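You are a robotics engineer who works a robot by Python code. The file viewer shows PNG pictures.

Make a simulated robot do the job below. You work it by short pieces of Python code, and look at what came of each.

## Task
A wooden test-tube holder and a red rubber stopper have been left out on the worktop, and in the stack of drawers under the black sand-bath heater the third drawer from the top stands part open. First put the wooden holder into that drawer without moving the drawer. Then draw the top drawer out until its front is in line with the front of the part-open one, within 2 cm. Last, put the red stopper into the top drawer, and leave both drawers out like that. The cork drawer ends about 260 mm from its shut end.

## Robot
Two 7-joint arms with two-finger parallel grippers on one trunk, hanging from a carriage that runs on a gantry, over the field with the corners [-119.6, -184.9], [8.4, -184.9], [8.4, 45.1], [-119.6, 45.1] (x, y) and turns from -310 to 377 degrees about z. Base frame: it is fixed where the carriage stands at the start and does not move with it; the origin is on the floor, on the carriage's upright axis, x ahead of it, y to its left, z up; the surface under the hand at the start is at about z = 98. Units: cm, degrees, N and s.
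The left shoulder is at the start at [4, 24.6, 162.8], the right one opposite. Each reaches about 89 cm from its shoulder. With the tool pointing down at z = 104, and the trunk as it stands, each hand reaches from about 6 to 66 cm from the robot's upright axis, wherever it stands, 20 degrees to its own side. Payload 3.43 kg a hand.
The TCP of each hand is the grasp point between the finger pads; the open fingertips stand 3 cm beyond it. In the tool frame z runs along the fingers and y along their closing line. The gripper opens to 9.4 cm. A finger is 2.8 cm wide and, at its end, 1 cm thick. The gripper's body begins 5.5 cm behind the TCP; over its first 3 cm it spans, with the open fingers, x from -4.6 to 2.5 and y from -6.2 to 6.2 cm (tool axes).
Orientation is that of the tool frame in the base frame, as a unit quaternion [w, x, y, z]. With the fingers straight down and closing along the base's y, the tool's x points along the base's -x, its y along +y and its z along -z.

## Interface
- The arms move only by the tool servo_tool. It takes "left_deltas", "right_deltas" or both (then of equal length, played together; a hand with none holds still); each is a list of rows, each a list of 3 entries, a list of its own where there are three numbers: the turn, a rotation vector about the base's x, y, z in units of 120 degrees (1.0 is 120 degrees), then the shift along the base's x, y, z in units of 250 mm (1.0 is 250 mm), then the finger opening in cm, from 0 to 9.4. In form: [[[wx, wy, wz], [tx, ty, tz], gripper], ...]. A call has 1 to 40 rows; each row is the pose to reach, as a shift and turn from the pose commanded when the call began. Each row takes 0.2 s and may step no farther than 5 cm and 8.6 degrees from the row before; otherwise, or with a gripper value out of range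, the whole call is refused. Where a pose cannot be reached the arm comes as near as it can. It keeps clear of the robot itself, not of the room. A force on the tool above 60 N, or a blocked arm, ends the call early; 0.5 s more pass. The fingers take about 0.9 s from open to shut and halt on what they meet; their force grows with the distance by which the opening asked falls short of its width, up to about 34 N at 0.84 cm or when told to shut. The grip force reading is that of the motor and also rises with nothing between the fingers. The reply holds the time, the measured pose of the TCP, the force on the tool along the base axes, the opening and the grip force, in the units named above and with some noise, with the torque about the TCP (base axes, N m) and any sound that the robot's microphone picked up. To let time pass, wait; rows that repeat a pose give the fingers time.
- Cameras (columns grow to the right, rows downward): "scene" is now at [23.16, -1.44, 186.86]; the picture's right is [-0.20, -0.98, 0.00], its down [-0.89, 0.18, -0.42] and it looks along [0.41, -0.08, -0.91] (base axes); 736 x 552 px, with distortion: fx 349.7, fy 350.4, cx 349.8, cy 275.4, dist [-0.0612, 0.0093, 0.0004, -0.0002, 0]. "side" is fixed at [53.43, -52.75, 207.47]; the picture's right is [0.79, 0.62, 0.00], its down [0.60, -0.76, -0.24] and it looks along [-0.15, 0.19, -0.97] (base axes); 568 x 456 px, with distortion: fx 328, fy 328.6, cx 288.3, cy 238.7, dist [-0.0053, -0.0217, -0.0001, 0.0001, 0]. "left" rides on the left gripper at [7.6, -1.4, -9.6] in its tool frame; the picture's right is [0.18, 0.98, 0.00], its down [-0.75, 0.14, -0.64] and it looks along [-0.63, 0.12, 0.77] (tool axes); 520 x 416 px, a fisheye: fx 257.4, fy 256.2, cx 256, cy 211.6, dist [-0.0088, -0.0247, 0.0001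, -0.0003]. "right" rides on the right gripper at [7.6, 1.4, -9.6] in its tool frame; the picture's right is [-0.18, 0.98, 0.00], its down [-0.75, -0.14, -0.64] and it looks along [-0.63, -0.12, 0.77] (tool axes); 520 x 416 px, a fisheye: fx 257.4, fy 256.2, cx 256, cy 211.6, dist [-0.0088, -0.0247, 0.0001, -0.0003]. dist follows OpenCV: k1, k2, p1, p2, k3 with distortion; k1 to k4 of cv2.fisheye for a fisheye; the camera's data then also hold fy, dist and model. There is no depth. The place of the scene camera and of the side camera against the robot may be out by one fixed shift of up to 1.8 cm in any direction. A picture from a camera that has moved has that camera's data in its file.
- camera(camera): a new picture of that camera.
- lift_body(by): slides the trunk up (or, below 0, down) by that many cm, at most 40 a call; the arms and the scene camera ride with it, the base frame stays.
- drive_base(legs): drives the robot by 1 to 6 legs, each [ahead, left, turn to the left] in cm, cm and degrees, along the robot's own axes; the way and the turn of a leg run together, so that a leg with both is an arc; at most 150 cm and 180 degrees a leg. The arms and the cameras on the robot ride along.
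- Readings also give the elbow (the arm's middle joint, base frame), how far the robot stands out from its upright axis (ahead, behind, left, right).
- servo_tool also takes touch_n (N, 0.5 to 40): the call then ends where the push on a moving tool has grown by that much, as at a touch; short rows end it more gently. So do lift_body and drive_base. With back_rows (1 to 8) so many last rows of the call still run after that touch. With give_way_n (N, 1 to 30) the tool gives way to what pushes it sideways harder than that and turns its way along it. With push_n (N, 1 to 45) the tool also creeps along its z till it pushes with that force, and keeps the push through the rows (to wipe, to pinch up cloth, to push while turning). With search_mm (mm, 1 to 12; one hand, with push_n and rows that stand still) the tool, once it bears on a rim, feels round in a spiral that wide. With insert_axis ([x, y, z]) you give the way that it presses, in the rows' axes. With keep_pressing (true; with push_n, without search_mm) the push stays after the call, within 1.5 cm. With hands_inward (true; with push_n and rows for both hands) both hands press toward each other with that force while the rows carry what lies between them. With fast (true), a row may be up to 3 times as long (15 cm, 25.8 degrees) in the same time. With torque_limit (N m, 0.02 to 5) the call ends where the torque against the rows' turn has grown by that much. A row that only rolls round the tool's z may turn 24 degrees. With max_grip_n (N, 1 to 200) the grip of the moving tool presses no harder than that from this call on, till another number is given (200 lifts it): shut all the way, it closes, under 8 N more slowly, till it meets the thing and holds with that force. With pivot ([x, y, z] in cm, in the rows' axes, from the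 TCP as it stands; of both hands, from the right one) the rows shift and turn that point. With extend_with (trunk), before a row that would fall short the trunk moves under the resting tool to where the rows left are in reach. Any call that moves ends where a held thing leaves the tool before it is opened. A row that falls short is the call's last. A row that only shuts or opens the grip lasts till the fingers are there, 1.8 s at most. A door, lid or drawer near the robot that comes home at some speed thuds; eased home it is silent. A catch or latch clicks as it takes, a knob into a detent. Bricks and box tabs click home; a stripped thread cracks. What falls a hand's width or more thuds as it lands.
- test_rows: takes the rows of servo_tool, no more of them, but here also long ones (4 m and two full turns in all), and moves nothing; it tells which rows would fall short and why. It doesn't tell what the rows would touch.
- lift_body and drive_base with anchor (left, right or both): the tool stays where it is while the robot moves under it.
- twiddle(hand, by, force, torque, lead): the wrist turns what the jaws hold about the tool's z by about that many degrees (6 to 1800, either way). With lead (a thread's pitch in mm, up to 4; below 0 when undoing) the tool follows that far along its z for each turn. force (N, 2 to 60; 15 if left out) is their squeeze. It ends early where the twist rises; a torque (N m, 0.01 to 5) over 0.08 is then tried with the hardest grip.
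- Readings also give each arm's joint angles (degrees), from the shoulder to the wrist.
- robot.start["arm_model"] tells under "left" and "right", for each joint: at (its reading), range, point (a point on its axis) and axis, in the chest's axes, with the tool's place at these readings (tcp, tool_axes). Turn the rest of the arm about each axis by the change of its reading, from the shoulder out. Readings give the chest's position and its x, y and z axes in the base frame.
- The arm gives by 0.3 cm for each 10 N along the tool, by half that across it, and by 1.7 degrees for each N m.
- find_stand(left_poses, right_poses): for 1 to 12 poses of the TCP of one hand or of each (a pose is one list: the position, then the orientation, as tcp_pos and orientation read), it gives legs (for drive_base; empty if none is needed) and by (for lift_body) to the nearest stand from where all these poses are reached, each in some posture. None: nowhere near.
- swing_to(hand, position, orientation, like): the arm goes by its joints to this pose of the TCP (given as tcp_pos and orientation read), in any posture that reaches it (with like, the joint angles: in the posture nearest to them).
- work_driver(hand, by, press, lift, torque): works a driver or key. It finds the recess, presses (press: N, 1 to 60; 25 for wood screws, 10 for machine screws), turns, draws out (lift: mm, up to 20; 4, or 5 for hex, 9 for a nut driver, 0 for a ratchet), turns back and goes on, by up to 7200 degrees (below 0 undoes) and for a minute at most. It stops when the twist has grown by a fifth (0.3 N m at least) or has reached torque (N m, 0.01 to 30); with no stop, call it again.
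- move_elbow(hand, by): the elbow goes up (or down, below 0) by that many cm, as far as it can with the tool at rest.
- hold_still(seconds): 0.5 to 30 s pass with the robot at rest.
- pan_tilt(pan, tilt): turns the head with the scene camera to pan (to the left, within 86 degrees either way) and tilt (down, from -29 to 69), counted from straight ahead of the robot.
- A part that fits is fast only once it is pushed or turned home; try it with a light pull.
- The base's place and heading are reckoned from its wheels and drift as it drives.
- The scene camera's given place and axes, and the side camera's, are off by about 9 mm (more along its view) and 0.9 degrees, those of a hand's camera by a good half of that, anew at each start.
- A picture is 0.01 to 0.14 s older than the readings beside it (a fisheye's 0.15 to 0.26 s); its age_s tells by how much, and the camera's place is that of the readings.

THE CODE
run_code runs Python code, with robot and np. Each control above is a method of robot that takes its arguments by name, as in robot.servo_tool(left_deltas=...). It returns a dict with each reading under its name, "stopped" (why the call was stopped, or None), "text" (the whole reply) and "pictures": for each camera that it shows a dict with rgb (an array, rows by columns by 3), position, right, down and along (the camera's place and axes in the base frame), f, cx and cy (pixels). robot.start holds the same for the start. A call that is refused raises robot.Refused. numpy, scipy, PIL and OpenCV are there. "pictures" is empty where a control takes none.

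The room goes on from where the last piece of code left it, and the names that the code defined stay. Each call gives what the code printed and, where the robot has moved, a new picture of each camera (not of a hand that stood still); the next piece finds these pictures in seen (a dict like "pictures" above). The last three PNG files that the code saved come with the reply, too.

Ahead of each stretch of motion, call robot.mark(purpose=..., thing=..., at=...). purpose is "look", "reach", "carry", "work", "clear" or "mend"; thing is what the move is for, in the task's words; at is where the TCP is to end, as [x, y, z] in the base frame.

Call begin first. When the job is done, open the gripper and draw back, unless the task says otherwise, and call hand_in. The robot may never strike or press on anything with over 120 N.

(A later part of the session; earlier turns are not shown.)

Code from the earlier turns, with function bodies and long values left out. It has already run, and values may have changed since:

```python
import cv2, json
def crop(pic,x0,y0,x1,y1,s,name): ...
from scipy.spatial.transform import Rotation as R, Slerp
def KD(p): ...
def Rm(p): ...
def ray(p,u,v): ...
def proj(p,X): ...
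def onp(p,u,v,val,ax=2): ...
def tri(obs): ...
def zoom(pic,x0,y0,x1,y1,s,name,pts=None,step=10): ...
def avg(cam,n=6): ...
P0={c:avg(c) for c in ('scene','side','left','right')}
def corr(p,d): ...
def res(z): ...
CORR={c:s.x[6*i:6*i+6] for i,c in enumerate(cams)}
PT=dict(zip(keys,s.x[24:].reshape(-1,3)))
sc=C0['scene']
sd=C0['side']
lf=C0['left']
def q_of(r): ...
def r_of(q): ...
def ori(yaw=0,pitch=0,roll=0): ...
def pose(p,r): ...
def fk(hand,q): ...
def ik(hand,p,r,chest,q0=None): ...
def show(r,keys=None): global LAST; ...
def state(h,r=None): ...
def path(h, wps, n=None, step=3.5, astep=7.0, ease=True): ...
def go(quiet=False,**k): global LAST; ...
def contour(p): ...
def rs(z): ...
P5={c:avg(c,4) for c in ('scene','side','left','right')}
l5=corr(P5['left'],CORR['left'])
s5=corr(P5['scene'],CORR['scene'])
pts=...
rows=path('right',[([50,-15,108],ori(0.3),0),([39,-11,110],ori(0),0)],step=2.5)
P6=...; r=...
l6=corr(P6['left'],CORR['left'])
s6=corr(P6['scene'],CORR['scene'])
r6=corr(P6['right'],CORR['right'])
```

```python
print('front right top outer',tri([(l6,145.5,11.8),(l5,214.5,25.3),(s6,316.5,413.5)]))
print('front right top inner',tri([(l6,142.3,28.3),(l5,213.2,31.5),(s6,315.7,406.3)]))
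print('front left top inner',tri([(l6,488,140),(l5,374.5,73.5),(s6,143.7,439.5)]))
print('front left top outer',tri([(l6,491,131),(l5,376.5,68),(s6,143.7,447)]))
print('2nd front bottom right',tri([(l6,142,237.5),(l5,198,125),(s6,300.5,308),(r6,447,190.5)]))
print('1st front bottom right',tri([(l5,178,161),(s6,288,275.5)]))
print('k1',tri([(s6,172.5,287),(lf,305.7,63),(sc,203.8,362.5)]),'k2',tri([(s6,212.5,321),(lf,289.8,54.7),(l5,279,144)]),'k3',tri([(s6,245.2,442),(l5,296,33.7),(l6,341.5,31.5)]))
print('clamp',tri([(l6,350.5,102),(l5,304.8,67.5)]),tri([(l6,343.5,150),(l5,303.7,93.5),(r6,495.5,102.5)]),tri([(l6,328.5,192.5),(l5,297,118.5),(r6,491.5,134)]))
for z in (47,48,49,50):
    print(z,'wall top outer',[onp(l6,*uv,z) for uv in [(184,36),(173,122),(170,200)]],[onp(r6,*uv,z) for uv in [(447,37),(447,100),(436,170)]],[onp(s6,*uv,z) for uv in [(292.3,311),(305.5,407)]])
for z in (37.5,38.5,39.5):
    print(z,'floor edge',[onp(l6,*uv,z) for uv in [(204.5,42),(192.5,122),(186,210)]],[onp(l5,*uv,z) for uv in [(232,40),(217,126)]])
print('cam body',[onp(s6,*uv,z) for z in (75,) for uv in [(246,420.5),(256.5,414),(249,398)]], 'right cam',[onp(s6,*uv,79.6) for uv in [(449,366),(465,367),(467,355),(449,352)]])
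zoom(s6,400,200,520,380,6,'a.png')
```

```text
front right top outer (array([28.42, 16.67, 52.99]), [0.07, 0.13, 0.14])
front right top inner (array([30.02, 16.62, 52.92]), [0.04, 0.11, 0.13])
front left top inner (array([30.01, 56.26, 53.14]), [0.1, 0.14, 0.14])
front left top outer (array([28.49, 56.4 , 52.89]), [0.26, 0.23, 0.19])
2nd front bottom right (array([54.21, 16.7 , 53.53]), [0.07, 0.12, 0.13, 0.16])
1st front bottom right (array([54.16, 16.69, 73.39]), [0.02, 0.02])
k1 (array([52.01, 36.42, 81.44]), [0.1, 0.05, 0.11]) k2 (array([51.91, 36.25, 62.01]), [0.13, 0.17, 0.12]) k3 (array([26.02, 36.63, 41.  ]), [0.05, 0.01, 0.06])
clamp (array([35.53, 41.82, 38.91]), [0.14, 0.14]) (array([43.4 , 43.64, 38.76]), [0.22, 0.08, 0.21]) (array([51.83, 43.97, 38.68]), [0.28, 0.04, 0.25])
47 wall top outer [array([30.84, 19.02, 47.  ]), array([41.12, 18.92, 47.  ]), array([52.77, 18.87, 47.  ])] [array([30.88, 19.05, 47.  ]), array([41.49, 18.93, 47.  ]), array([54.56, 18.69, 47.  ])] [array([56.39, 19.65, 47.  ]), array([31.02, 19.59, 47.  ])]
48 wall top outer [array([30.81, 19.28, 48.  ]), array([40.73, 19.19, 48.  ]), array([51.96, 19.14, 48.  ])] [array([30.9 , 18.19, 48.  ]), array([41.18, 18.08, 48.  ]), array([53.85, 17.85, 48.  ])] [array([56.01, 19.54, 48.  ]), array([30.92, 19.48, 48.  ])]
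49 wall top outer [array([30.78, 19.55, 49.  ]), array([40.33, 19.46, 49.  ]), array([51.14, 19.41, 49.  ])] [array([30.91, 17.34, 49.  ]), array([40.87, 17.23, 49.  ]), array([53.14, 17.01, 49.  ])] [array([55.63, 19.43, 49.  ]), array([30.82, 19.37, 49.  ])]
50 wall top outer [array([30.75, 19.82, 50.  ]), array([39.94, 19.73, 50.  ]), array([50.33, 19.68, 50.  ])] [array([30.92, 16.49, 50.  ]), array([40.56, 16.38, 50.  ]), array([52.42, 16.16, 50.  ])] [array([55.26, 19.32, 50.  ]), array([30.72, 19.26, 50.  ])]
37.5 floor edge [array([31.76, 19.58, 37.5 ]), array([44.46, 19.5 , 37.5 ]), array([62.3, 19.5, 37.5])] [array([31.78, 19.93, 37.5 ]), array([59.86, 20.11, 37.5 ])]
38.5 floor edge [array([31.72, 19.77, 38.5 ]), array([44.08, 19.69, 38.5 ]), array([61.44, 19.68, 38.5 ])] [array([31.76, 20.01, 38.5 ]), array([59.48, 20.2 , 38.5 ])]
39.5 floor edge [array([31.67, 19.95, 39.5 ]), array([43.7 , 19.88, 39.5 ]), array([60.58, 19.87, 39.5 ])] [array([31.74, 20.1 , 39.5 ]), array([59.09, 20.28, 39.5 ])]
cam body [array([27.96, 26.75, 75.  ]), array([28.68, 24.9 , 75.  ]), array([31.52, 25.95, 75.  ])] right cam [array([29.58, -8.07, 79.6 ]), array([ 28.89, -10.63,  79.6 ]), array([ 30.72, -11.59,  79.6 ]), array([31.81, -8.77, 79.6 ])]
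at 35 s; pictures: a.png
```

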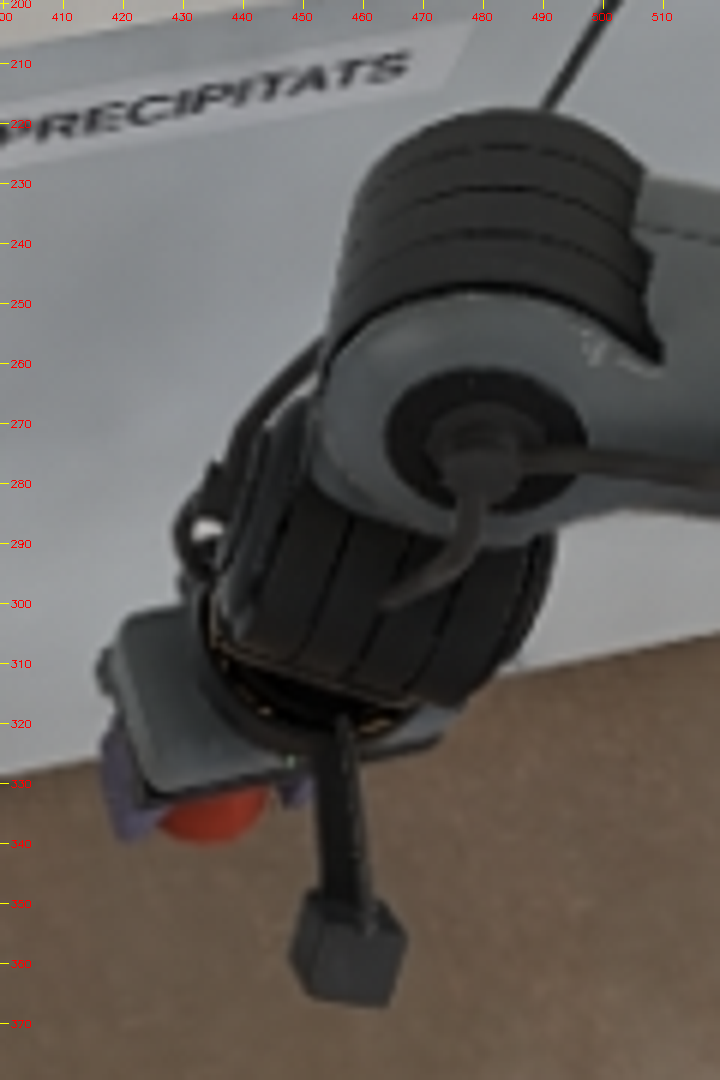

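```python
robot.mark(purpose='carry',thing='wooden test-tube holder',at=[43,26.5,40.8])
rows=path('left',[([41.3,26.8,57.5],ori(0.3,0,-3),0),([42.9,26.5,49],ori(0,0,-5),0),([43,26.5,43.2],ori(0,0,-5),0)],step=2.2)
print(len(rows),robot.test_rows(left_deltas=rows)['text'])
print(ik('left',[43,26.5,40.3],ori(0,0,-5),np.array([-.7,13.1,112.8]),LAST['left_joint angles']))
r=go(left_deltas=rows)
```

```text
11 every row is in reach
(array([ 14.,  -6.,  -6.,  43.,  -0., -57.,   8.]), 0.01, array([14.48, 33.65, 80.93]))
stopped: None | t 38.5 chest [-0.74, 13.11, 112.83]
   left [43.04, 26.54, 43.15] [-0.002, -0.002, 0.999, -0.042] F [-0.3, 0.5, -0.1] T [0.0, 0.02, 0.01] w 1.7 19.0 q [10.5, -8.6, -4.5, 53.1, 6.4, -63.9, -0.2] el [11.98, 32.43, 80.73]
   right [38.74, -10.69, 69.87] [0.0, -0.002, 1.0, -0.002] F [0.4, -0.3, -0.5] T [-0.03, -0.01, -0.01] w 4.85 12.1 q [69.0, 50.2, -93.6, 110.3, -75.8, -19.4, 148.7] el [26.2, -35.36, 103.91]
  extra: ["left joints allow a turn about the tool's z of: [330.0, -10.0]"]
at 39 s; pictures: scene, left, side
```

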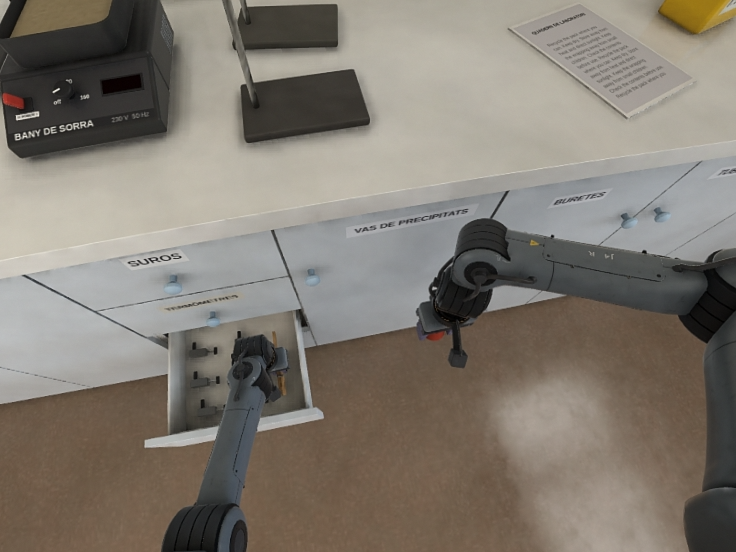

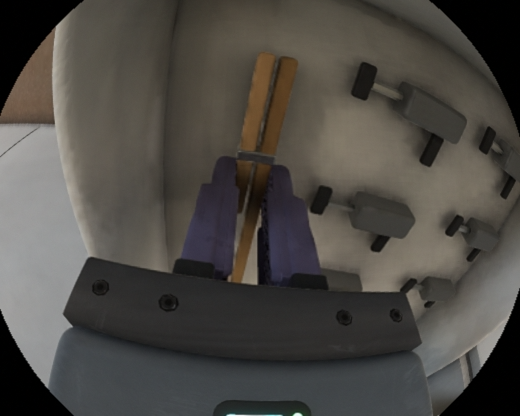

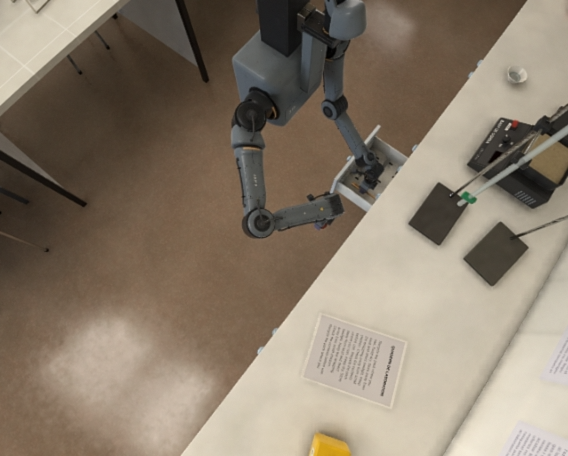

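```python
l7=corr(avg('left',3),CORR['left'])
print('clamp knob',tri([(l7,454.5,226),(l6,343.5,150)]),tri([(l7,487,140),(l6,350.5,102)]),onp(l7,314,200,38.7),onp(l7,356,80,38.7),'wall',onp(l7,62,125,47),onp(l7,163,150,37.7))
rows=[[[0,0,0],[0,0,-0.3*i/25],0] for i in range(1,12)]
r=go(left_deltas=rows,touch_n=2.5)
```

```text
clamp knob (array([43.41, 43.46, 39.06]), [0.08, 0.08]) (array([35.54, 41.67, 39.08]), [0.09, 0.09]) [44.37 30.5  38.7 ] [36.   30.42 38.7 ] wall [37.93 19.71 47.  ] [43.42 19.64 37.7 ]
stopped: stopped in row 10 (left hand): the force on the tool changed by as much as was asked; the commanded pose now lies on the row's line, as far along as the tool got | t 41.1 chest [-0.73, 13.11, 112.83]
   left [43.15, 26.27, 40.47] [-0.002, -0.002, 0.999, -0.042] F [0.6, -0.4, -0.3] T [0.02, 0.01, -0.01] w 1.7 19.3 q [14.6, -8.8, -3.3, 42.6, 5.3, -57.5, 0.5] el [14.37, 32.27, 81.14]
   right [38.74, -10.68, 69.86] [0.0, -0.002, 1.0, -0.001] F [-0.3, -0.4, -0.2] T [0.04, 0.03, 0.02] w 4.85 12.5 q [68.9, 50.2, -93.6, 110.3, -75.8, -19.4, 148.7] el [26.2, -35.36, 103.91]
  extra: ["left joints allow a turn about the tool's z of: [320.0, -10.0]", "stopped in row 10 (left hand): the force on the tool changed by as much as was asked; the commanded pose now lies on the row's line, as far along as the tool got"]
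at 41 s; pictures: scene, left, side
```

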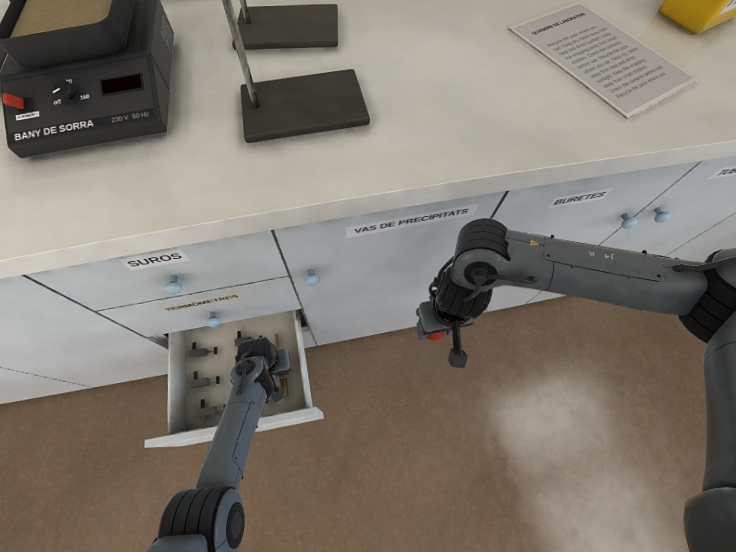

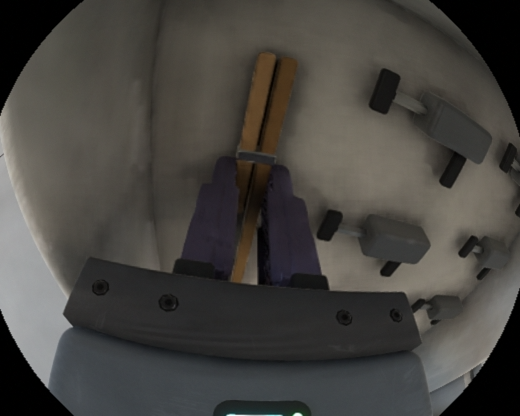

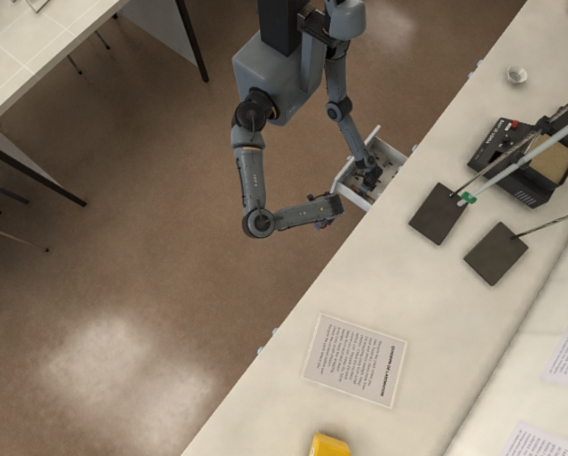

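```python
robot.mark(purpose='clear',thing='wooden test-tube holder',at=[43.1,26.3,61.5])
r=go(left_deltas=[[[0,0,0],[0,0,0],3.0],[[0,0,0],[0,0.03/25,0.4/25],3.0],[[0,0,0],[0,0.12/25,1.5/25],3.0]])
r=robot.lift_body(by=20);show(r)
P8={c:avg(c,4) for c in ('scene','side','left','right')};R8=r
print('back table',onp(sd,0,113,90),onp(sd,128,2,90))
```

```text
stopped: None | t 42.6 chest [-0.75, 13.11, 112.83]
   left [43.08, 26.55, 42.07] [-0.002, -0.002, 0.999, -0.042] F [0.0, -1.5, 0.4] T [-0.03, 0.02, 0.01] w 2.99 0.1 q [12.3, -8.7, -3.9, 48.8, 5.9, -61.4, 0.0] el [13.12, 32.32, 80.89]
   right [38.72, -10.69, 69.86] [0.0, -0.002, 1.0, -0.002] F [0.2, 0.5, -0.2] T [0.04, 0.03, -0.04] w 4.85 11.4 q [68.9, 50.2, -93.6, 110.3, -75.8, -19.4, 148.7] el [26.2, -35.36, 103.91]
  extra: ["left joints allow a turn about the tool's z of: [320.0, -10.0]"]
stopped: None
clock: 45.7
left_tcp_pos: [43.06, 26.43, 61.95]
left_orientation: [-0.002, -0.002, 0.999, -0.042]
left_ft_force: [0.6, 0.8, -0.2]
left_ft_torque: [0.02, 0.0, -0.02]
left_width: 2.99
left_grasp_force: 0.1
left_joint angles: [12.2, -8.7, -4.0, 48.8, 5.8, -61.3, 0.1]
left_elbow: [12.89, 32.45, 100.7]
right_tcp_pos: [38.69, -10.89, 90.01]
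right_orientation: [0.0, -0.002, 1.0, -0.002]
right_ft_force: [0.7, -0.1, 0.1]
right_ft_torque: [-0.03, 0.0, 0.01]
right_width: 4.85
right_grasp_force: 12.3
right_joint angles: [69.0, 50.2, -93.8, 110.4, -75.7, -19.5, 148.7]
right_elbow: [26.36, -35.28, 123.96]
trunk travel left (down, up): [-48.1, 30.0]
robot x, y, heading: [-0.82, 13.37, 1.0]
stands out: [48.6, 9.4, 31.1, 55.7]
chest position: [-0.78, 12.92, 132.8]
chest axes: [[0.9999, 0.0128, -0.0002], [-0.0128, 0.9999, 0.0], [0.0002, 0.0, 1.0]]
head pan, tilt: [-11.3, 65.4]
back table [-93.06 -62.38  90.  ] [-91.61  12.12  90.  ]
at 46 s; pictures: scene, right, left, side
```

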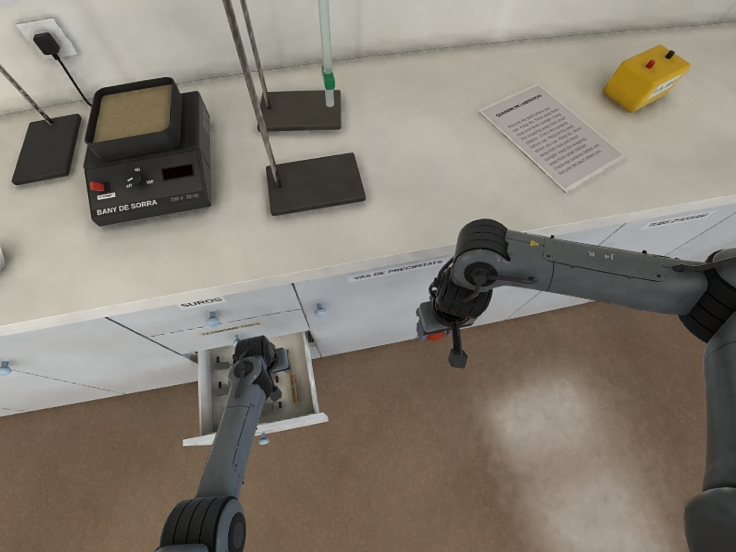

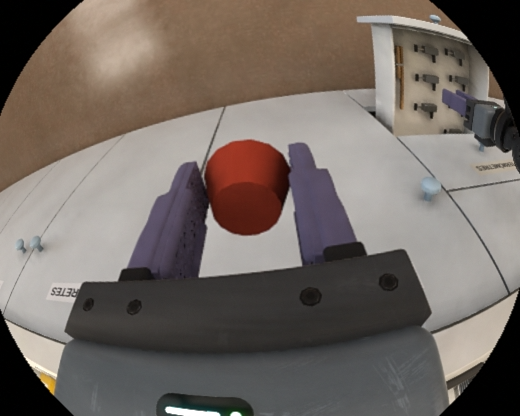

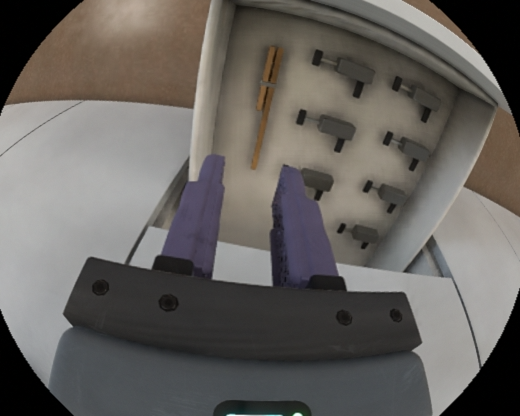

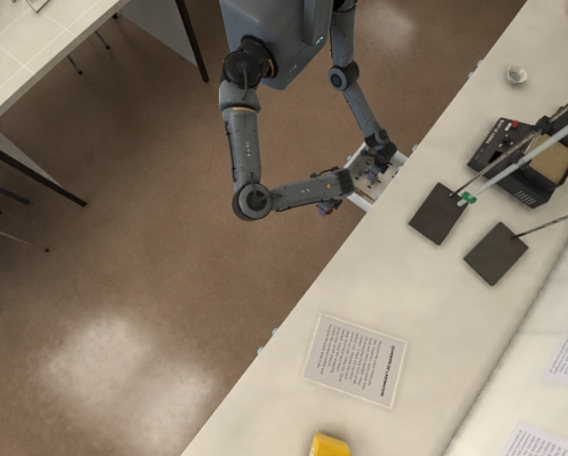

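```python
ch=np.array(LAST['chest position'])
q=LAST['left_joint angles']
for x in (45.5,50.7,25,19):
    q,e,el=ik('left',[x,36.4,81.5],ori(0,90),ch,q);print(x,q,e,el)
robot.mark(purpose='reach',thing='top drawer knob',at=[50.6,36.4,81.5])
rows=path('left',[([43.2,33.5,76.5],ori(0,62,-1),5.2),([46.0,36.4,81.5],ori(0,90),5.6)],step=2.2,astep=6.5)
t=robot.test_rows(left_deltas=rows)['text'];print(len(rows),t)
if 'every row' in t:
    r=go(left_deltas=rows)
    l9=corr(avg('left',4),CORR['left'])
    zoom(l9,170,90,350,260,5.5,'a.png',pts=proj(l9,[[52,36.4,81.5],[50.9,36.4,81.5],[54.2,36.4,81.5]]))
```

```text
45.5 [-19.   1.  -4.  84.   5.  25.   2.] 0.0 [-4.77 38.06 99.73]
50.7 [-11.   1.  -4.  77.   4.  24.   2.] 0.0 [-0.03 37.95 98.93]
25 [-47.   2.  -4.  96.   6.  41.   2.] 0.0 [-19.31  38.44 107.32]
19 [-53.   2.  -4.  96.   6.  47.   2.] 0.0 [-22.12  38.42 110.11]
14 every row is in reach
stopped: None | t 48.9 chest [-0.76, 12.94, 132.8]
   left [46.2, 36.45, 81.61] [0.709, 0.003, 0.706, -0.001] F [0.2, 0.6, 0.6] T [0.01, -0.02, 0.0] w 5.48 0.0 q [-17.4, 2.2, -5.8, 82.7, 5.9, 24.9, 2.6] el [-4.22, 38.82, 99.36]
   right [38.85, -10.8, 89.88] [0.0, -0.002, 1.0, -0.001] F [-0.7, 0.5, -0.1] T [0.0, -0.01, 0.04] w 4.85 12.6 q [69.1, 50.2, -93.8, 110.4, -75.7, -19.4, 148.8] el [26.36, -35.28, 123.96]
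  extra: ["left joints allow a turn about the tool's z of: [220.0, -80.0]"]
at 49 s; pictures: scene, left, side, a.png
```

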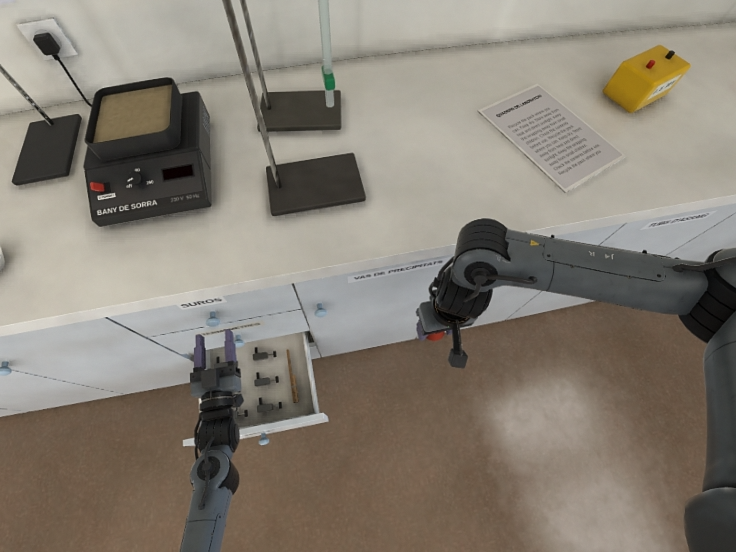

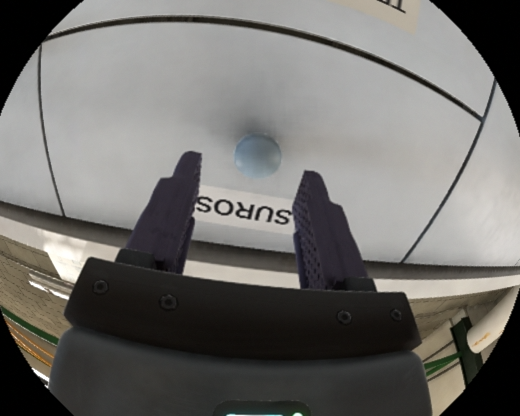

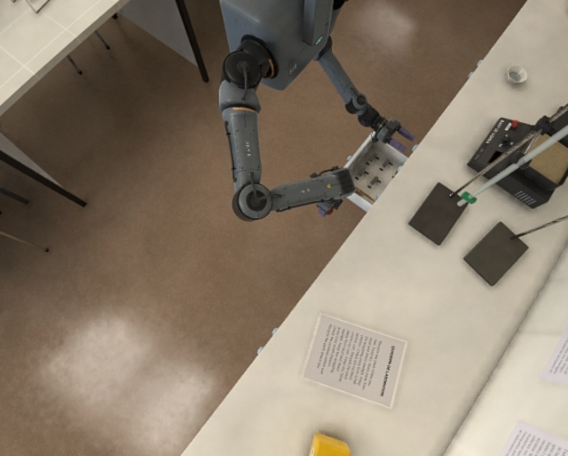

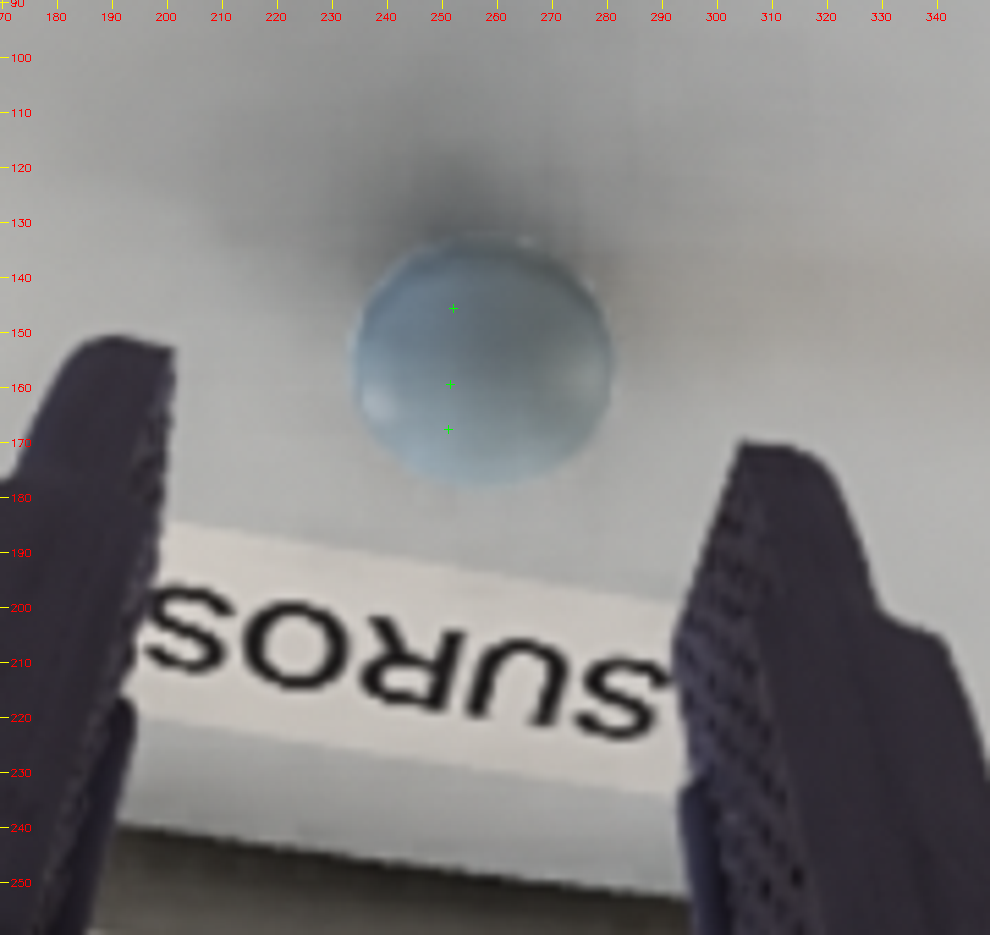

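```python
K1,e=tri([(l9,257.5,155),(s6,172.5,287)]);print(K1,e,onp(l9,257.5,155,52,0))
print('corners',tri([(l9,40,41),(l5,178,161)]),tri([(l9,483,120),(l5,371,197)]))
k=onp(l9,257.5,155,52,0)
rows=path('left',[([48.5,k[1],k[2]],ori(0,90),5.2),([50.5,k[1],k[2]],ori(0,90),4.6)],n=8)
r=go(left_deltas=rows,touch_n=5)
if not r['stopped']:
    r=go(left_deltas=[[[0,0,0],[0,0,0],0]]*2,max_grip_n=200)
    G0=r
    l10=avg('left',3)
```

```text
[52.09 36.69 81.12] [0.06, 0.06] [52.   36.74 81.1 ]
corners (array([54.45, 16.57, 72.86]), [0.0, 0.0]) (array([54.53, 57.11, 72.68]), [0.05, 0.05])
stopped: None | t 51.2 chest [-0.77, 12.93, 132.8]
   left [50.25, 36.5, 81.15] [0.707, 0.0, 0.707, 0.003] F [0.8, -0.6, -0.4] T [-0.02, 0.0, -0.03] w 4.6 0.2 q [-10.5, 1.5, -5.5, 76.2, 5.8, 24.2, 2.7] el [-0.26, 38.56, 99.06]
   right [38.83, -10.82, 89.88] [0.0, -0.002, 1.0, -0.001] F [-0.2, 0.1, 0.0] T [0.01, 0.03, 0.0] w 4.85 12.0 q [69.1, 50.2, -93.8, 110.4, -75.8, -19.4, 148.8] el [26.36, -35.28, 123.96]
  extra: ["left joints allow a turn about the tool's z of: [230.0, -80.0]"]
stopped: None | t 52.1 chest [-0.73, 13.1, 132.8]
   left [50.31, 36.94, 81.12] [0.707, -0.001, 0.708, 0.005] F [-0.3, 2.9, -0.9] T [0.02, 0.0, 0.0] w 3.18 33.6 q [-10.5, 1.6, -5.5, 76.2, 5.8, 24.2, 2.7] el [-0.26, 38.56, 99.06]
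   right [38.85, -10.75, 89.87] [0.0, -0.002, 1.0, -0.001] F [-0.2, -0.4, -0.2] T [-0.01, 0.0, 0.0] w 4.85 11.9 q [69.1, 50.2, -93.8, 110.4, -75.8, -19.4, 148.8] el [26.36, -35.28, 123.96]
  extra: ["left joints allow a turn about the tool's z of: [230.0, -80.0]"]
at 52 s; pictures: scene, left, side
```

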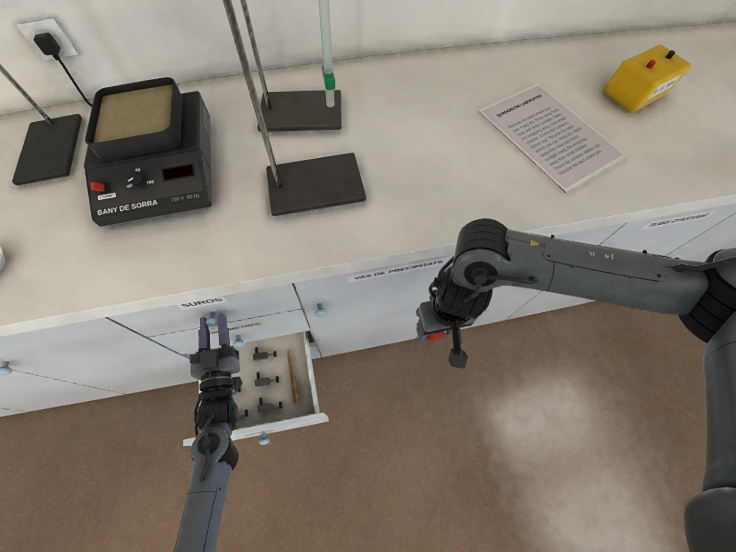

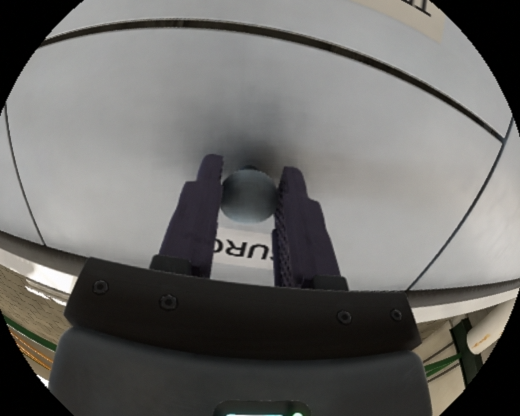

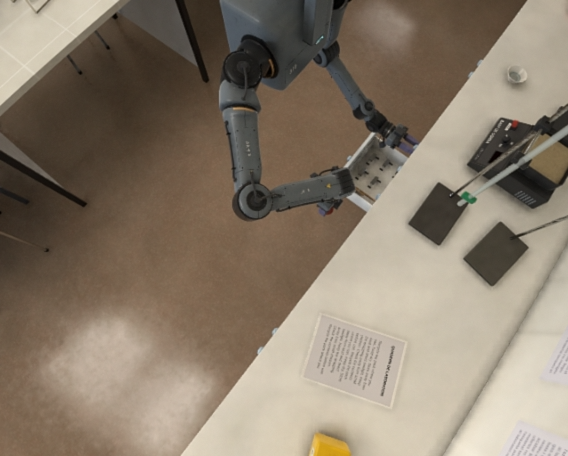

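```python
tp,tr=state('left')
robot.mark(purpose='work',thing='top drawer',at=[tp[0]-25.3,tp[1],tp[2]])
n=22;u=np.arange(1,n+1)/n;u=.2*u+.8*(u*u*(3-2*u))
rows=[[[0,0,0],[-25.3*a/25,0,0],0] for a in u]
print(robot.test_rows(left_deltas=rows)['text'])
r=go(left_deltas=rows,give_way_n=10)
P11={c:avg(c,4) for c in ('scene','side','left','right')};R11=r
```

```text
every row is in reach
stopped: None | t 57.0 chest [-0.69, 13.11, 132.8]
   left [25.21, 36.85, 81.13] [0.706, 0.0, 0.708, 0.005] F [2.3, 4.0, 0.0] T [0.0, -0.03, -0.11] w 3.18 34.1 q [-45.8, 3.2, -6.1, 95.4, 8.1, 40.2, 2.8] el [-19.1, 38.77, 106.68]
   right [38.77, -10.78, 89.96] [0.0, -0.002, 1.0, -0.001] F [-0.4, 0.6, 0.0] T [0.0, -0.01, 0.02] w 4.85 12.0 q [69.1, 50.2, -93.8, 110.4, -75.8, -19.4, 148.8] el [26.36, -35.28, 123.96]
  extra: ["left joints allow a turn about the tool's z of: [210.0, -90.0]"]
at 57 s; pictures: scene, left, side
```

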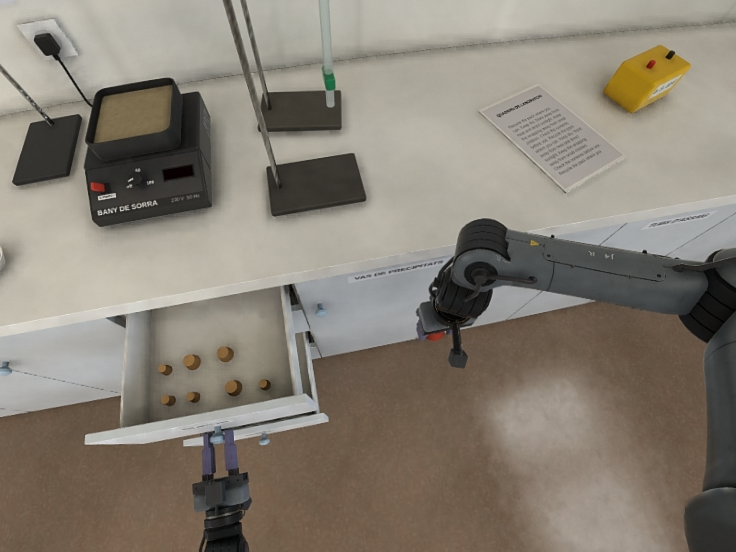

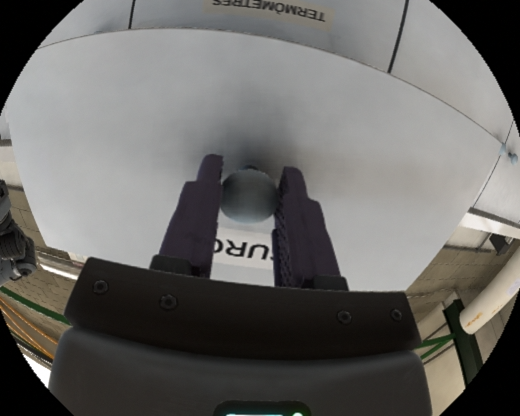

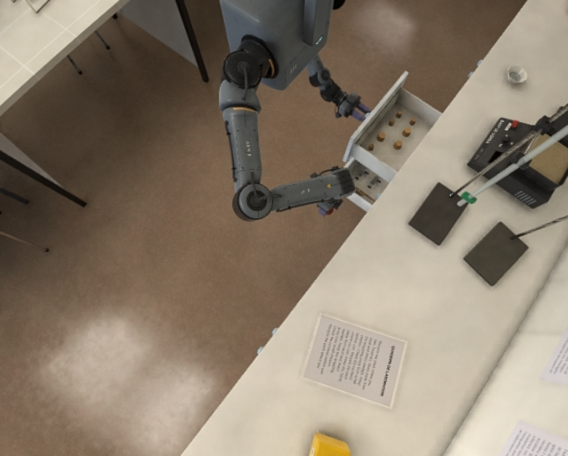

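```python
s11=corr(P11['scene'],CORR['scene']);d11=corr(P11['side'],CORR['side']);r11=corr(P11['right'],CORR['right'])
zoom(s11,70,270,350,460,4,'a.png',step=20)
zoom(d11,320,60,460,210,7,'b.png')
zoom(r11,340,0,520,300,3.5,'c.png',step=20)
```

```text
at 57 s; pictures: a.png, b.png, c.png
```

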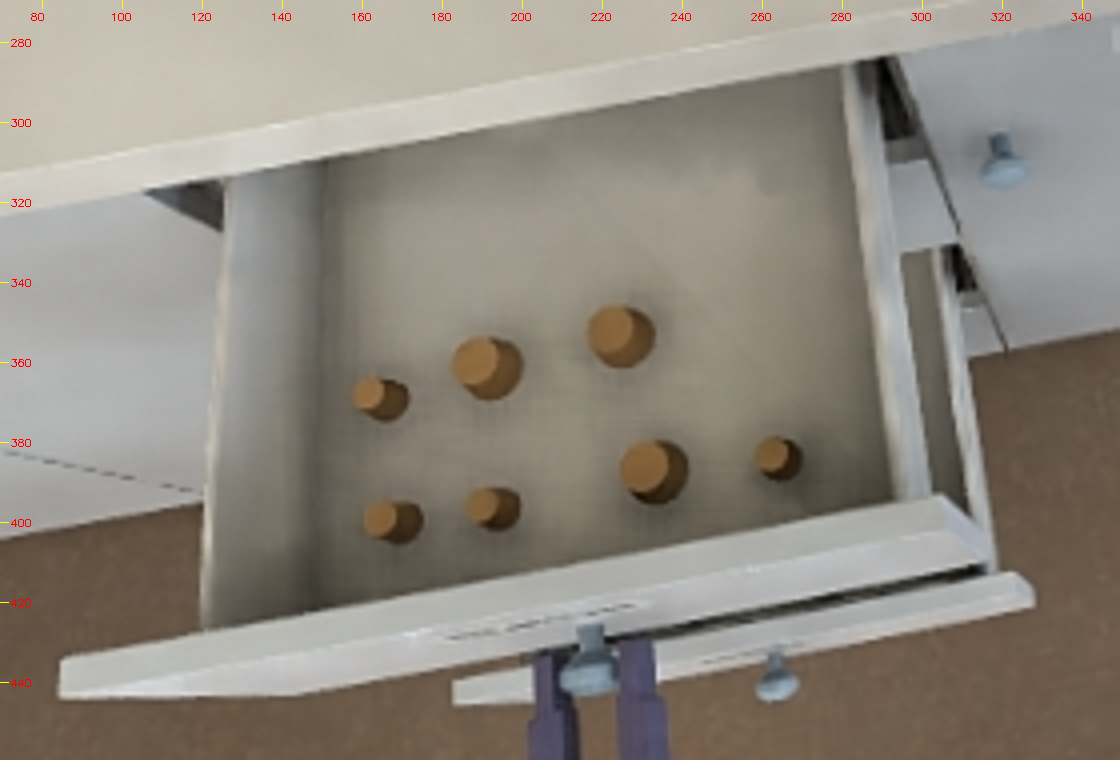

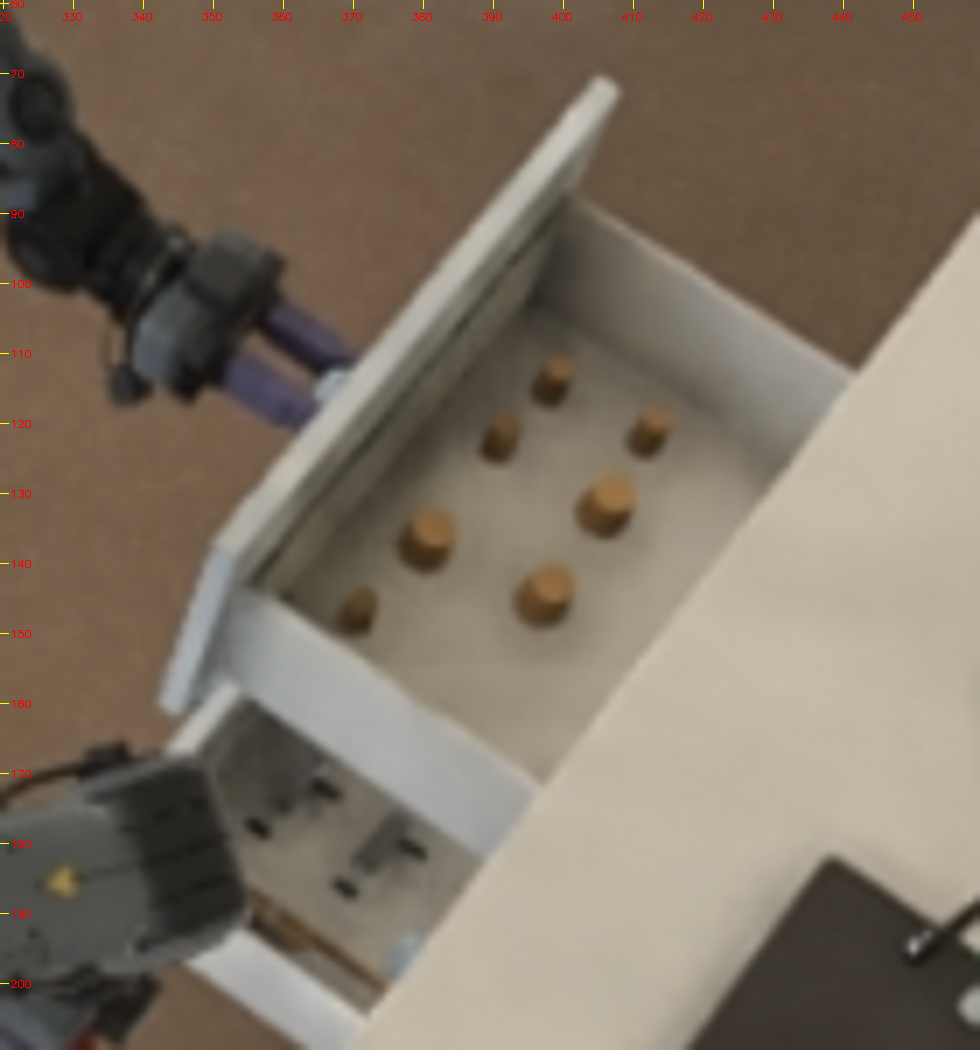

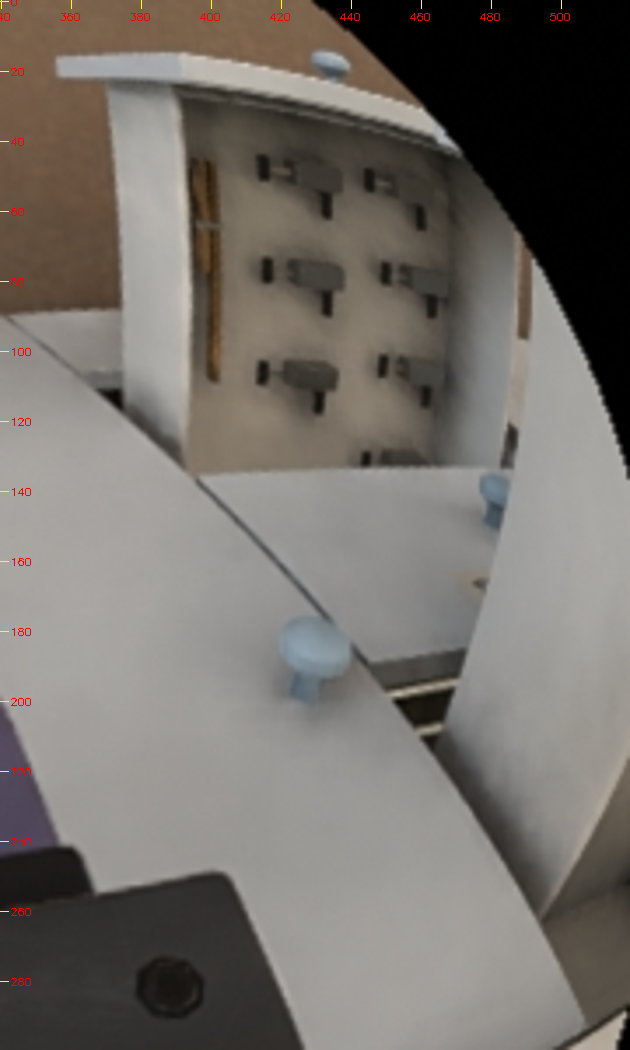

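```python
print('top front: left outer',tri([(s11,84.3,443.5),(d11,405.5,70.3)]),'left inner',tri([(s11,84.5,434.2),(d11,408.5,72.5)]))
print('top front: right outer',tri([(s11,306,401.5),(d11,350.3,136.8)]),'right inner',tri([(s11,304.7,392.7),(d11,353.5,139)]))
print('on z: top',onp(s11,84.3,443.5,92.6),onp(s11,306,401.5,92.6),'third',onp(s11,182.7,445.7,53),onp(s11,323.7,417,53))
print('knobs',onp(s11,217,439,81.2),onp(s11,263.8,441,41.3))
cs=[((161.8,367.3),(413.3,119.7)),((188.5,359.3),(407.7,130)),((222.5,351.7),(398.7,142.7)),((164.3,399.3),(399.5,112)),((190.5,395.7),(392,120.5)),((230.7,386),(381.5,134.7)),((262.7,383),(371.3,145.3))]
for a,b in cs: print('cork top',tri([(s11,*a),(d11,*b)]))
for z in (86,87): print(z,'wall',onp(s11,280,286,z),onp(s11,284,286,z),onp(s11,293,393,z),onp(d11,396,171.5,z),onp(r11,495,261,z))
print('third front vs start (side):',onp(sd,345,167,53),onp(d11,345,167,53))
a=P0['side']['rgb'][160:192,350:384].astype(np.float32).mean(2);b=P11['side']['rgb'][160:192,350:384].astype(np.float32).mean(2)
a=P8['scene']['rgb'][425:452,250:300].astype(np.float32).mean(2);b=P11['scene']['rgb'][425:452,250:300].astype(np.float32).mean(2)
print(cv2.phaseCorrelate(a,b))
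ch=np.array(LAST['chest position'])
for yaw in (0,30,45,60,90):
  for pit in (0,15):
    q=LAST['right_joint angles'];out=[]
    for p_ in ([39,5,97],[42,26,96],[43,28,80.3]):
        q,e,el=ik('right',p_,R.from_euler('y',-pit,degrees=True)*ori(yaw),ch,q);out.append((q.tolist(),e,el.round(0).tolist()))
    print(yaw,pit,out)
```

```text
top front: left outer (array([29.38, 56.19, 92.86]), [0.14, 0.14]) left inner (array([30.93, 56.44, 92.56]), [0.06, 0.06])
top front: right outer (array([29.45, 16.64, 92.99]), [0.0, 0.0]) right inner (array([30.98, 16.65, 92.96]), [0.0, 0.0])
on z: top [29.33 56.23 92.6 ] [29.49 16.68 92.6 ] third [28.49 56.23 53.  ] [28.88 16.57 53.  ]
knobs [26.84 36.72 81.2 ] [26.17 36.49 41.3 ]
cork top (array([43.8 , 48.68, 80.3 ]), [0.05, 0.05])
cork top (array([44.6 , 42.75, 80.24]), [0.05, 0.05])
cork top (array([44.91, 35.03, 80.32]), [0.07, 0.07])
cork top (array([36.81, 48.1 , 80.21]), [0.02, 0.02])
cork top (array([36.57, 42.39, 80.24]), [0.04, 0.04])
cork top (array([36.96, 33.49, 80.57]), [0.01, 0.01])
cork top (array([36.36, 26.63, 80.36]), [0.01, 0.01])
86 wall [55.71 19.66 86.  ] [55.54 18.77 86.  ] [32.3  19.68 86.  ] [51.62 19.66 86.  ] [57.91 20.99 86.  ]
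87 wall [55.24 19.52 87.  ] [55.07 18.65 87.  ] [32.16 19.54 87.  ] [51.63 19.06 87.  ] [55.95 18.79 87.  ]
third front vs start (side): [29.2  25.13 53.  ] [29.2  25.13 53.  ]
((0.765432800119914, 1.5886586601749926), 0.31801117614463525)
0 0 [([80.0, 25.0, -95.0, 108.0, -84.0, -11.0, 172.0], 0.47, [35.0, -23.0, 127.0]), ([81.0, -12.0, -98.0, 67.0, -81.0, -6.0, 170.0], 0.0, [35.0, -1.0, 127.0]), ([53.0, -23.0, -73.0, 27.0, -67.0, -41.0, 126.0], 0.03, [28.0, 4.0, 115.0])]
0 15 [([73.0, 29.0, -91.0, 115.0, -84.0, -31.0, 172.0], 2.38, [33.0, -25.0, 124.0]), ([74.0, -10.0, -92.0, 75.0, -84.0, -29.0, 172.0], 1.39, [35.0, -3.0, 124.0]), ([62.0, -18.0, -107.0, 50.0, -61.0, -30.0, 157.0], 0.0, [30.0, 2.0, 117.0])]
30 0 [([80.0, 25.0, -95.0, 109.0, -84.0, -11.0, 144.0], 0.0, [35.0, -23.0, 127.0]), ([81.0, -12.0, -98.0, 68.0, -81.0, -6.0, 140.0], 0.0, [35.0, -1.0, 127.0]), ([53.0, -23.0, -73.0, 27.0, -67.0, -41.0, 96.0], 0.03, [28.0, 4.0, 115.0])]
30 15 [([80.0, 25.0, -98.0, 117.0, -84.0, -29.0, 153.0], 0.0, [35.0, -23.0, 127.0]), ([80.0, -11.0, -98.0, 78.0, -82.0, -24.0, 149.0], 0.0, [35.0, -2.0, 126.0]), ([65.0, -20.0, -113.0, 51.0, -60.0, -24.0, 132.0], 0.0, [31.0, 3.0, 119.0])]
45 0 [([80.0, 25.0, -95.0, 109.0, -84.0, -11.0, 129.0], 0.0, [35.0, -23.0, 127.0]), ([81.0, -12.0, -98.0, 68.0, -81.0, -6.0, 125.0], 0.0, [35.0, -1.0, 127.0]), ([53.0, -23.0, -73.0, 27.0, -67.0, -41.0, 81.0], 0.03, [28.0, 4.0, 115.0])]
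45 15 [([80.0, 25.0, -98.0, 117.0, -84.0, -29.0, 138.0], 0.0, [35.0, -23.0, 127.0]), ([80.0, -11.0, -98.0, 78.0, -82.0, -24.0, 134.0], 0.0, [35.0, -2.0, 126.0]), ([65.0, -20.0, -113.0, 51.0, -60.0, -24.0, 117.0], 0.0, [31.0, 3.0, 119.0])]
60 0 [([80.0, 25.0, -95.0, 109.0, -84.0, -11.0, 114.0], 0.0, [35.0, -23.0, 127.0]), ([81.0, -12.0, -98.0, 68.0, -81.0, -6.0, 110.0], 0.0, [35.0, -1.0, 127.0]), ([53.0, -23.0, -73.0, 27.0, -67.0, -41.0, 66.0], 0.03, [28.0, 4.0, 115.0])]
60 15 [([80.0, 25.0, -98.0, 117.0, -84.0, -29.0, 123.0], 0.0, [35.0, -23.0, 127.0]), ([80.0, -11.0, -98.0, 78.0, -82.0, -24.0, 119.0], 0.0, [35.0, -2.0, 126.0]), ([65.0, -20.0, -113.0, 51.0, -60.0, -24.0, 102.0], 0.0, [31.0, 3.0, 119.0])]
90 0 [([81.0, 25.0, -96.0, 109.0, -83.0, -11.0, 84.0], 0.0, [35.0, -23.0, 128.0]), ([82.0, -12.0, -99.0, 68.0, -81.0, -5.0, 80.0], 0.0, [35.0, -1.0, 128.0]), ([53.0, -23.0, -73.0, 27.0, -67.0, -41.0, 36.0], 0.04, [28.0, 4.0, 115.0])]
90 15 [([81.0, 25.0, -99.0, 118.0, -83.0, -28.0, 93.0], 0.0, [35.0, -23.0, 127.0]), ([80.0, -11.0, -99.0, 78.0, -81.0, -23.0, 90.0], 0.0, [35.0, -2.0, 127.0]), ([66.0, -20.0, -114.0, 51.0, -60.0, -23.0, 73.0], 0.0, [31.0, 3.0, 119.0])]
at 57 s; pictures: none, as the robot has not moved
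```

```python
robot.mark(purpose='clear',thing='top drawer knob',at=[18.7,36.85,81.1])
rows=[[[0,0,0],[0,0,0],5.5]]+[[[0,0,0],[-d/25,0,0],5.5] for d in (0.8,2.4,4.2,5.7,6.5)]
print(robot.test_rows(left_deltas=rows)['text'])
r=go(left_deltas=rows)
for dz in (0,7):
  for yaw in (0,10):
    ch=np.array([-.7,43,132.8+dz]);q=LAST['right_joint angles'];out=[]
    for p_ in ([38.8,19,96],[42,25,95],[44.3,27.5,91],[44.3,27.5,85],[44.3,27.5,80.1]):
        q,e,el=ik('right',p_,ori(yaw),ch,q);out.append((q.tolist(),e,el.round(0).tolist(),(fk('right',q)[2][4]+ch).round(0).tolist()))
    print(dz,yaw);[print('   ',o) for o in out]
```

```text
every row is in reach
stopped: None | t 59.5 chest [-0.7, 12.98, 132.81]
   left [18.53, 36.55, 81.12] [0.706, 0.0, 0.708, 0.005] F [-0.5, -0.2, -0.7] T [0.02, -0.02, -0.02] w 5.49 0.1 q [-53.0, 3.1, -6.2, 95.2, 8.7, 47.7, 3.1] el [-22.28, 39.07, 110.19]
   right [38.83, -10.77, 89.98] [0.0, -0.002, 1.0, -0.002] F [-0.6, 0.4, -0.6] T [0.0, 0.01, 0.03] w 4.85 11.9 q [69.1, 50.2, -93.8, 110.4, -75.8, -19.4, 148.8] el [26.36, -35.28, 123.96]
  extra: ["left joints allow a turn about the tool's z of: [210.0, -110.0]"]
0 0
    ([75.0, 51.0, -91.0, 116.0, -83.0, -14.0, 154.0], 0.0, [26.0, -6.0, 127.0], [40.0, 18.0, 122.0])
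    ([75.0, 39.0, -91.0, 107.0, -83.0, -14.0, 157.0], 0.0, [31.0, -1.0, 126.0], [44.0, 25.0, 121.0])
    ([73.0, 33.0, -93.0, 97.0, -79.0, -16.0, 152.0], 0.0, [32.0, 3.0, 124.0], [46.0, 27.0, 118.0])
    ([68.0, 31.0, -96.0, 89.0, -72.0, -19.0, 147.0], 0.0, [32.0, 4.0, 121.0], [47.0, 26.0, 112.0])
    ([64.0, 28.0, -99.0, 82.0, -65.0, -20.0, 141.0], 0.0, [31.0, 5.0, 119.0], [46.0, 26.0, 106.0])
0 10
    ([76.0, 51.0, -91.0, 116.0, -83.0, -14.0, 144.0], 0.0, [26.0, -6.0, 127.0], [41.0, 18.0, 123.0])
    ([76.0, 39.0, -92.0, 107.0, -83.0, -14.0, 147.0], 0.0, [31.0, -1.0, 126.0], [44.0, 25.0, 122.0])
    ([73.0, 33.0, -94.0, 97.0, -78.0, -16.0, 143.0], 0.0, [32.0, 3.0, 124.0], [46.0, 27.0, 117.0])
    ([68.0, 31.0, -97.0, 90.0, -71.0, -18.0, 137.0], 0.0, [32.0, 4.0, 121.0], [46.0, 26.0, 111.0])
    ([64.0, 28.0, -100.0, 82.0, -65.0, -19.0, 132.0], 0.0, [31.0, 5.0, 119.0], [46.0, 26.0, 106.0])
7 0
    ([68.0, 49.0, -94.0, 109.0, -75.0, -20.0, 147.0], 0.0, [26.0, -5.0, 131.0], [41.0, 18.0, 122.0])
    ([68.0, 37.0, -94.0, 99.0, -76.0, -20.0, 150.0], 0.0, [30.0, 0.0, 129.0], [44.0, 24.0, 121.0])
    ([66.0, 30.0, -95.0, 88.0, -71.0, -20.0, 145.0], 0.0, [31.0, 4.0, 127.0], [46.0, 26.0, 118.0])
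    ([61.0, 27.0, -98.0, 79.0, -63.0, -21.0, 139.0], 0.0, [31.0, 6.0, 124.0], [46.0, 26.0, 111.0])
    ([58.0, 23.0, -101.0, 70.0, -57.0, -20.0, 133.0], 0.0, [30.0, 8.0, 122.0], [46.0, 26.0, 107.0])
7 10
    ([69.0, 49.0, -95.0, 109.0, -74.0, -20.0, 138.0], 0.0, [26.0, -5.0, 131.0], [41.0, 18.0, 122.0])
    ([69.0, 37.0, -95.0, 99.0, -75.0, -19.0, 140.0], 0.0, [30.0, 0.0, 129.0], [44.0, 24.0, 121.0])
    ([67.0, 30.0, -97.0, 88.0, -71.0, -19.0, 136.0], 0.0, [31.0, 4.0, 127.0], [46.0, 26.0, 117.0])
    ([62.0, 27.0, -100.0, 79.0, -63.0, -20.0, 129.0], 0.0, [31.0, 6.0, 125.0], [46.0, 26.0, 111.0])
    ([58.0, 23.0, -102.0, 70.0, -57.0, -19.0, 124.0], 0.0, [31.0, 8.0, 122.0], [46.0, 26.0, 106.0])
at 60 s; pictures: scene, left, side
```

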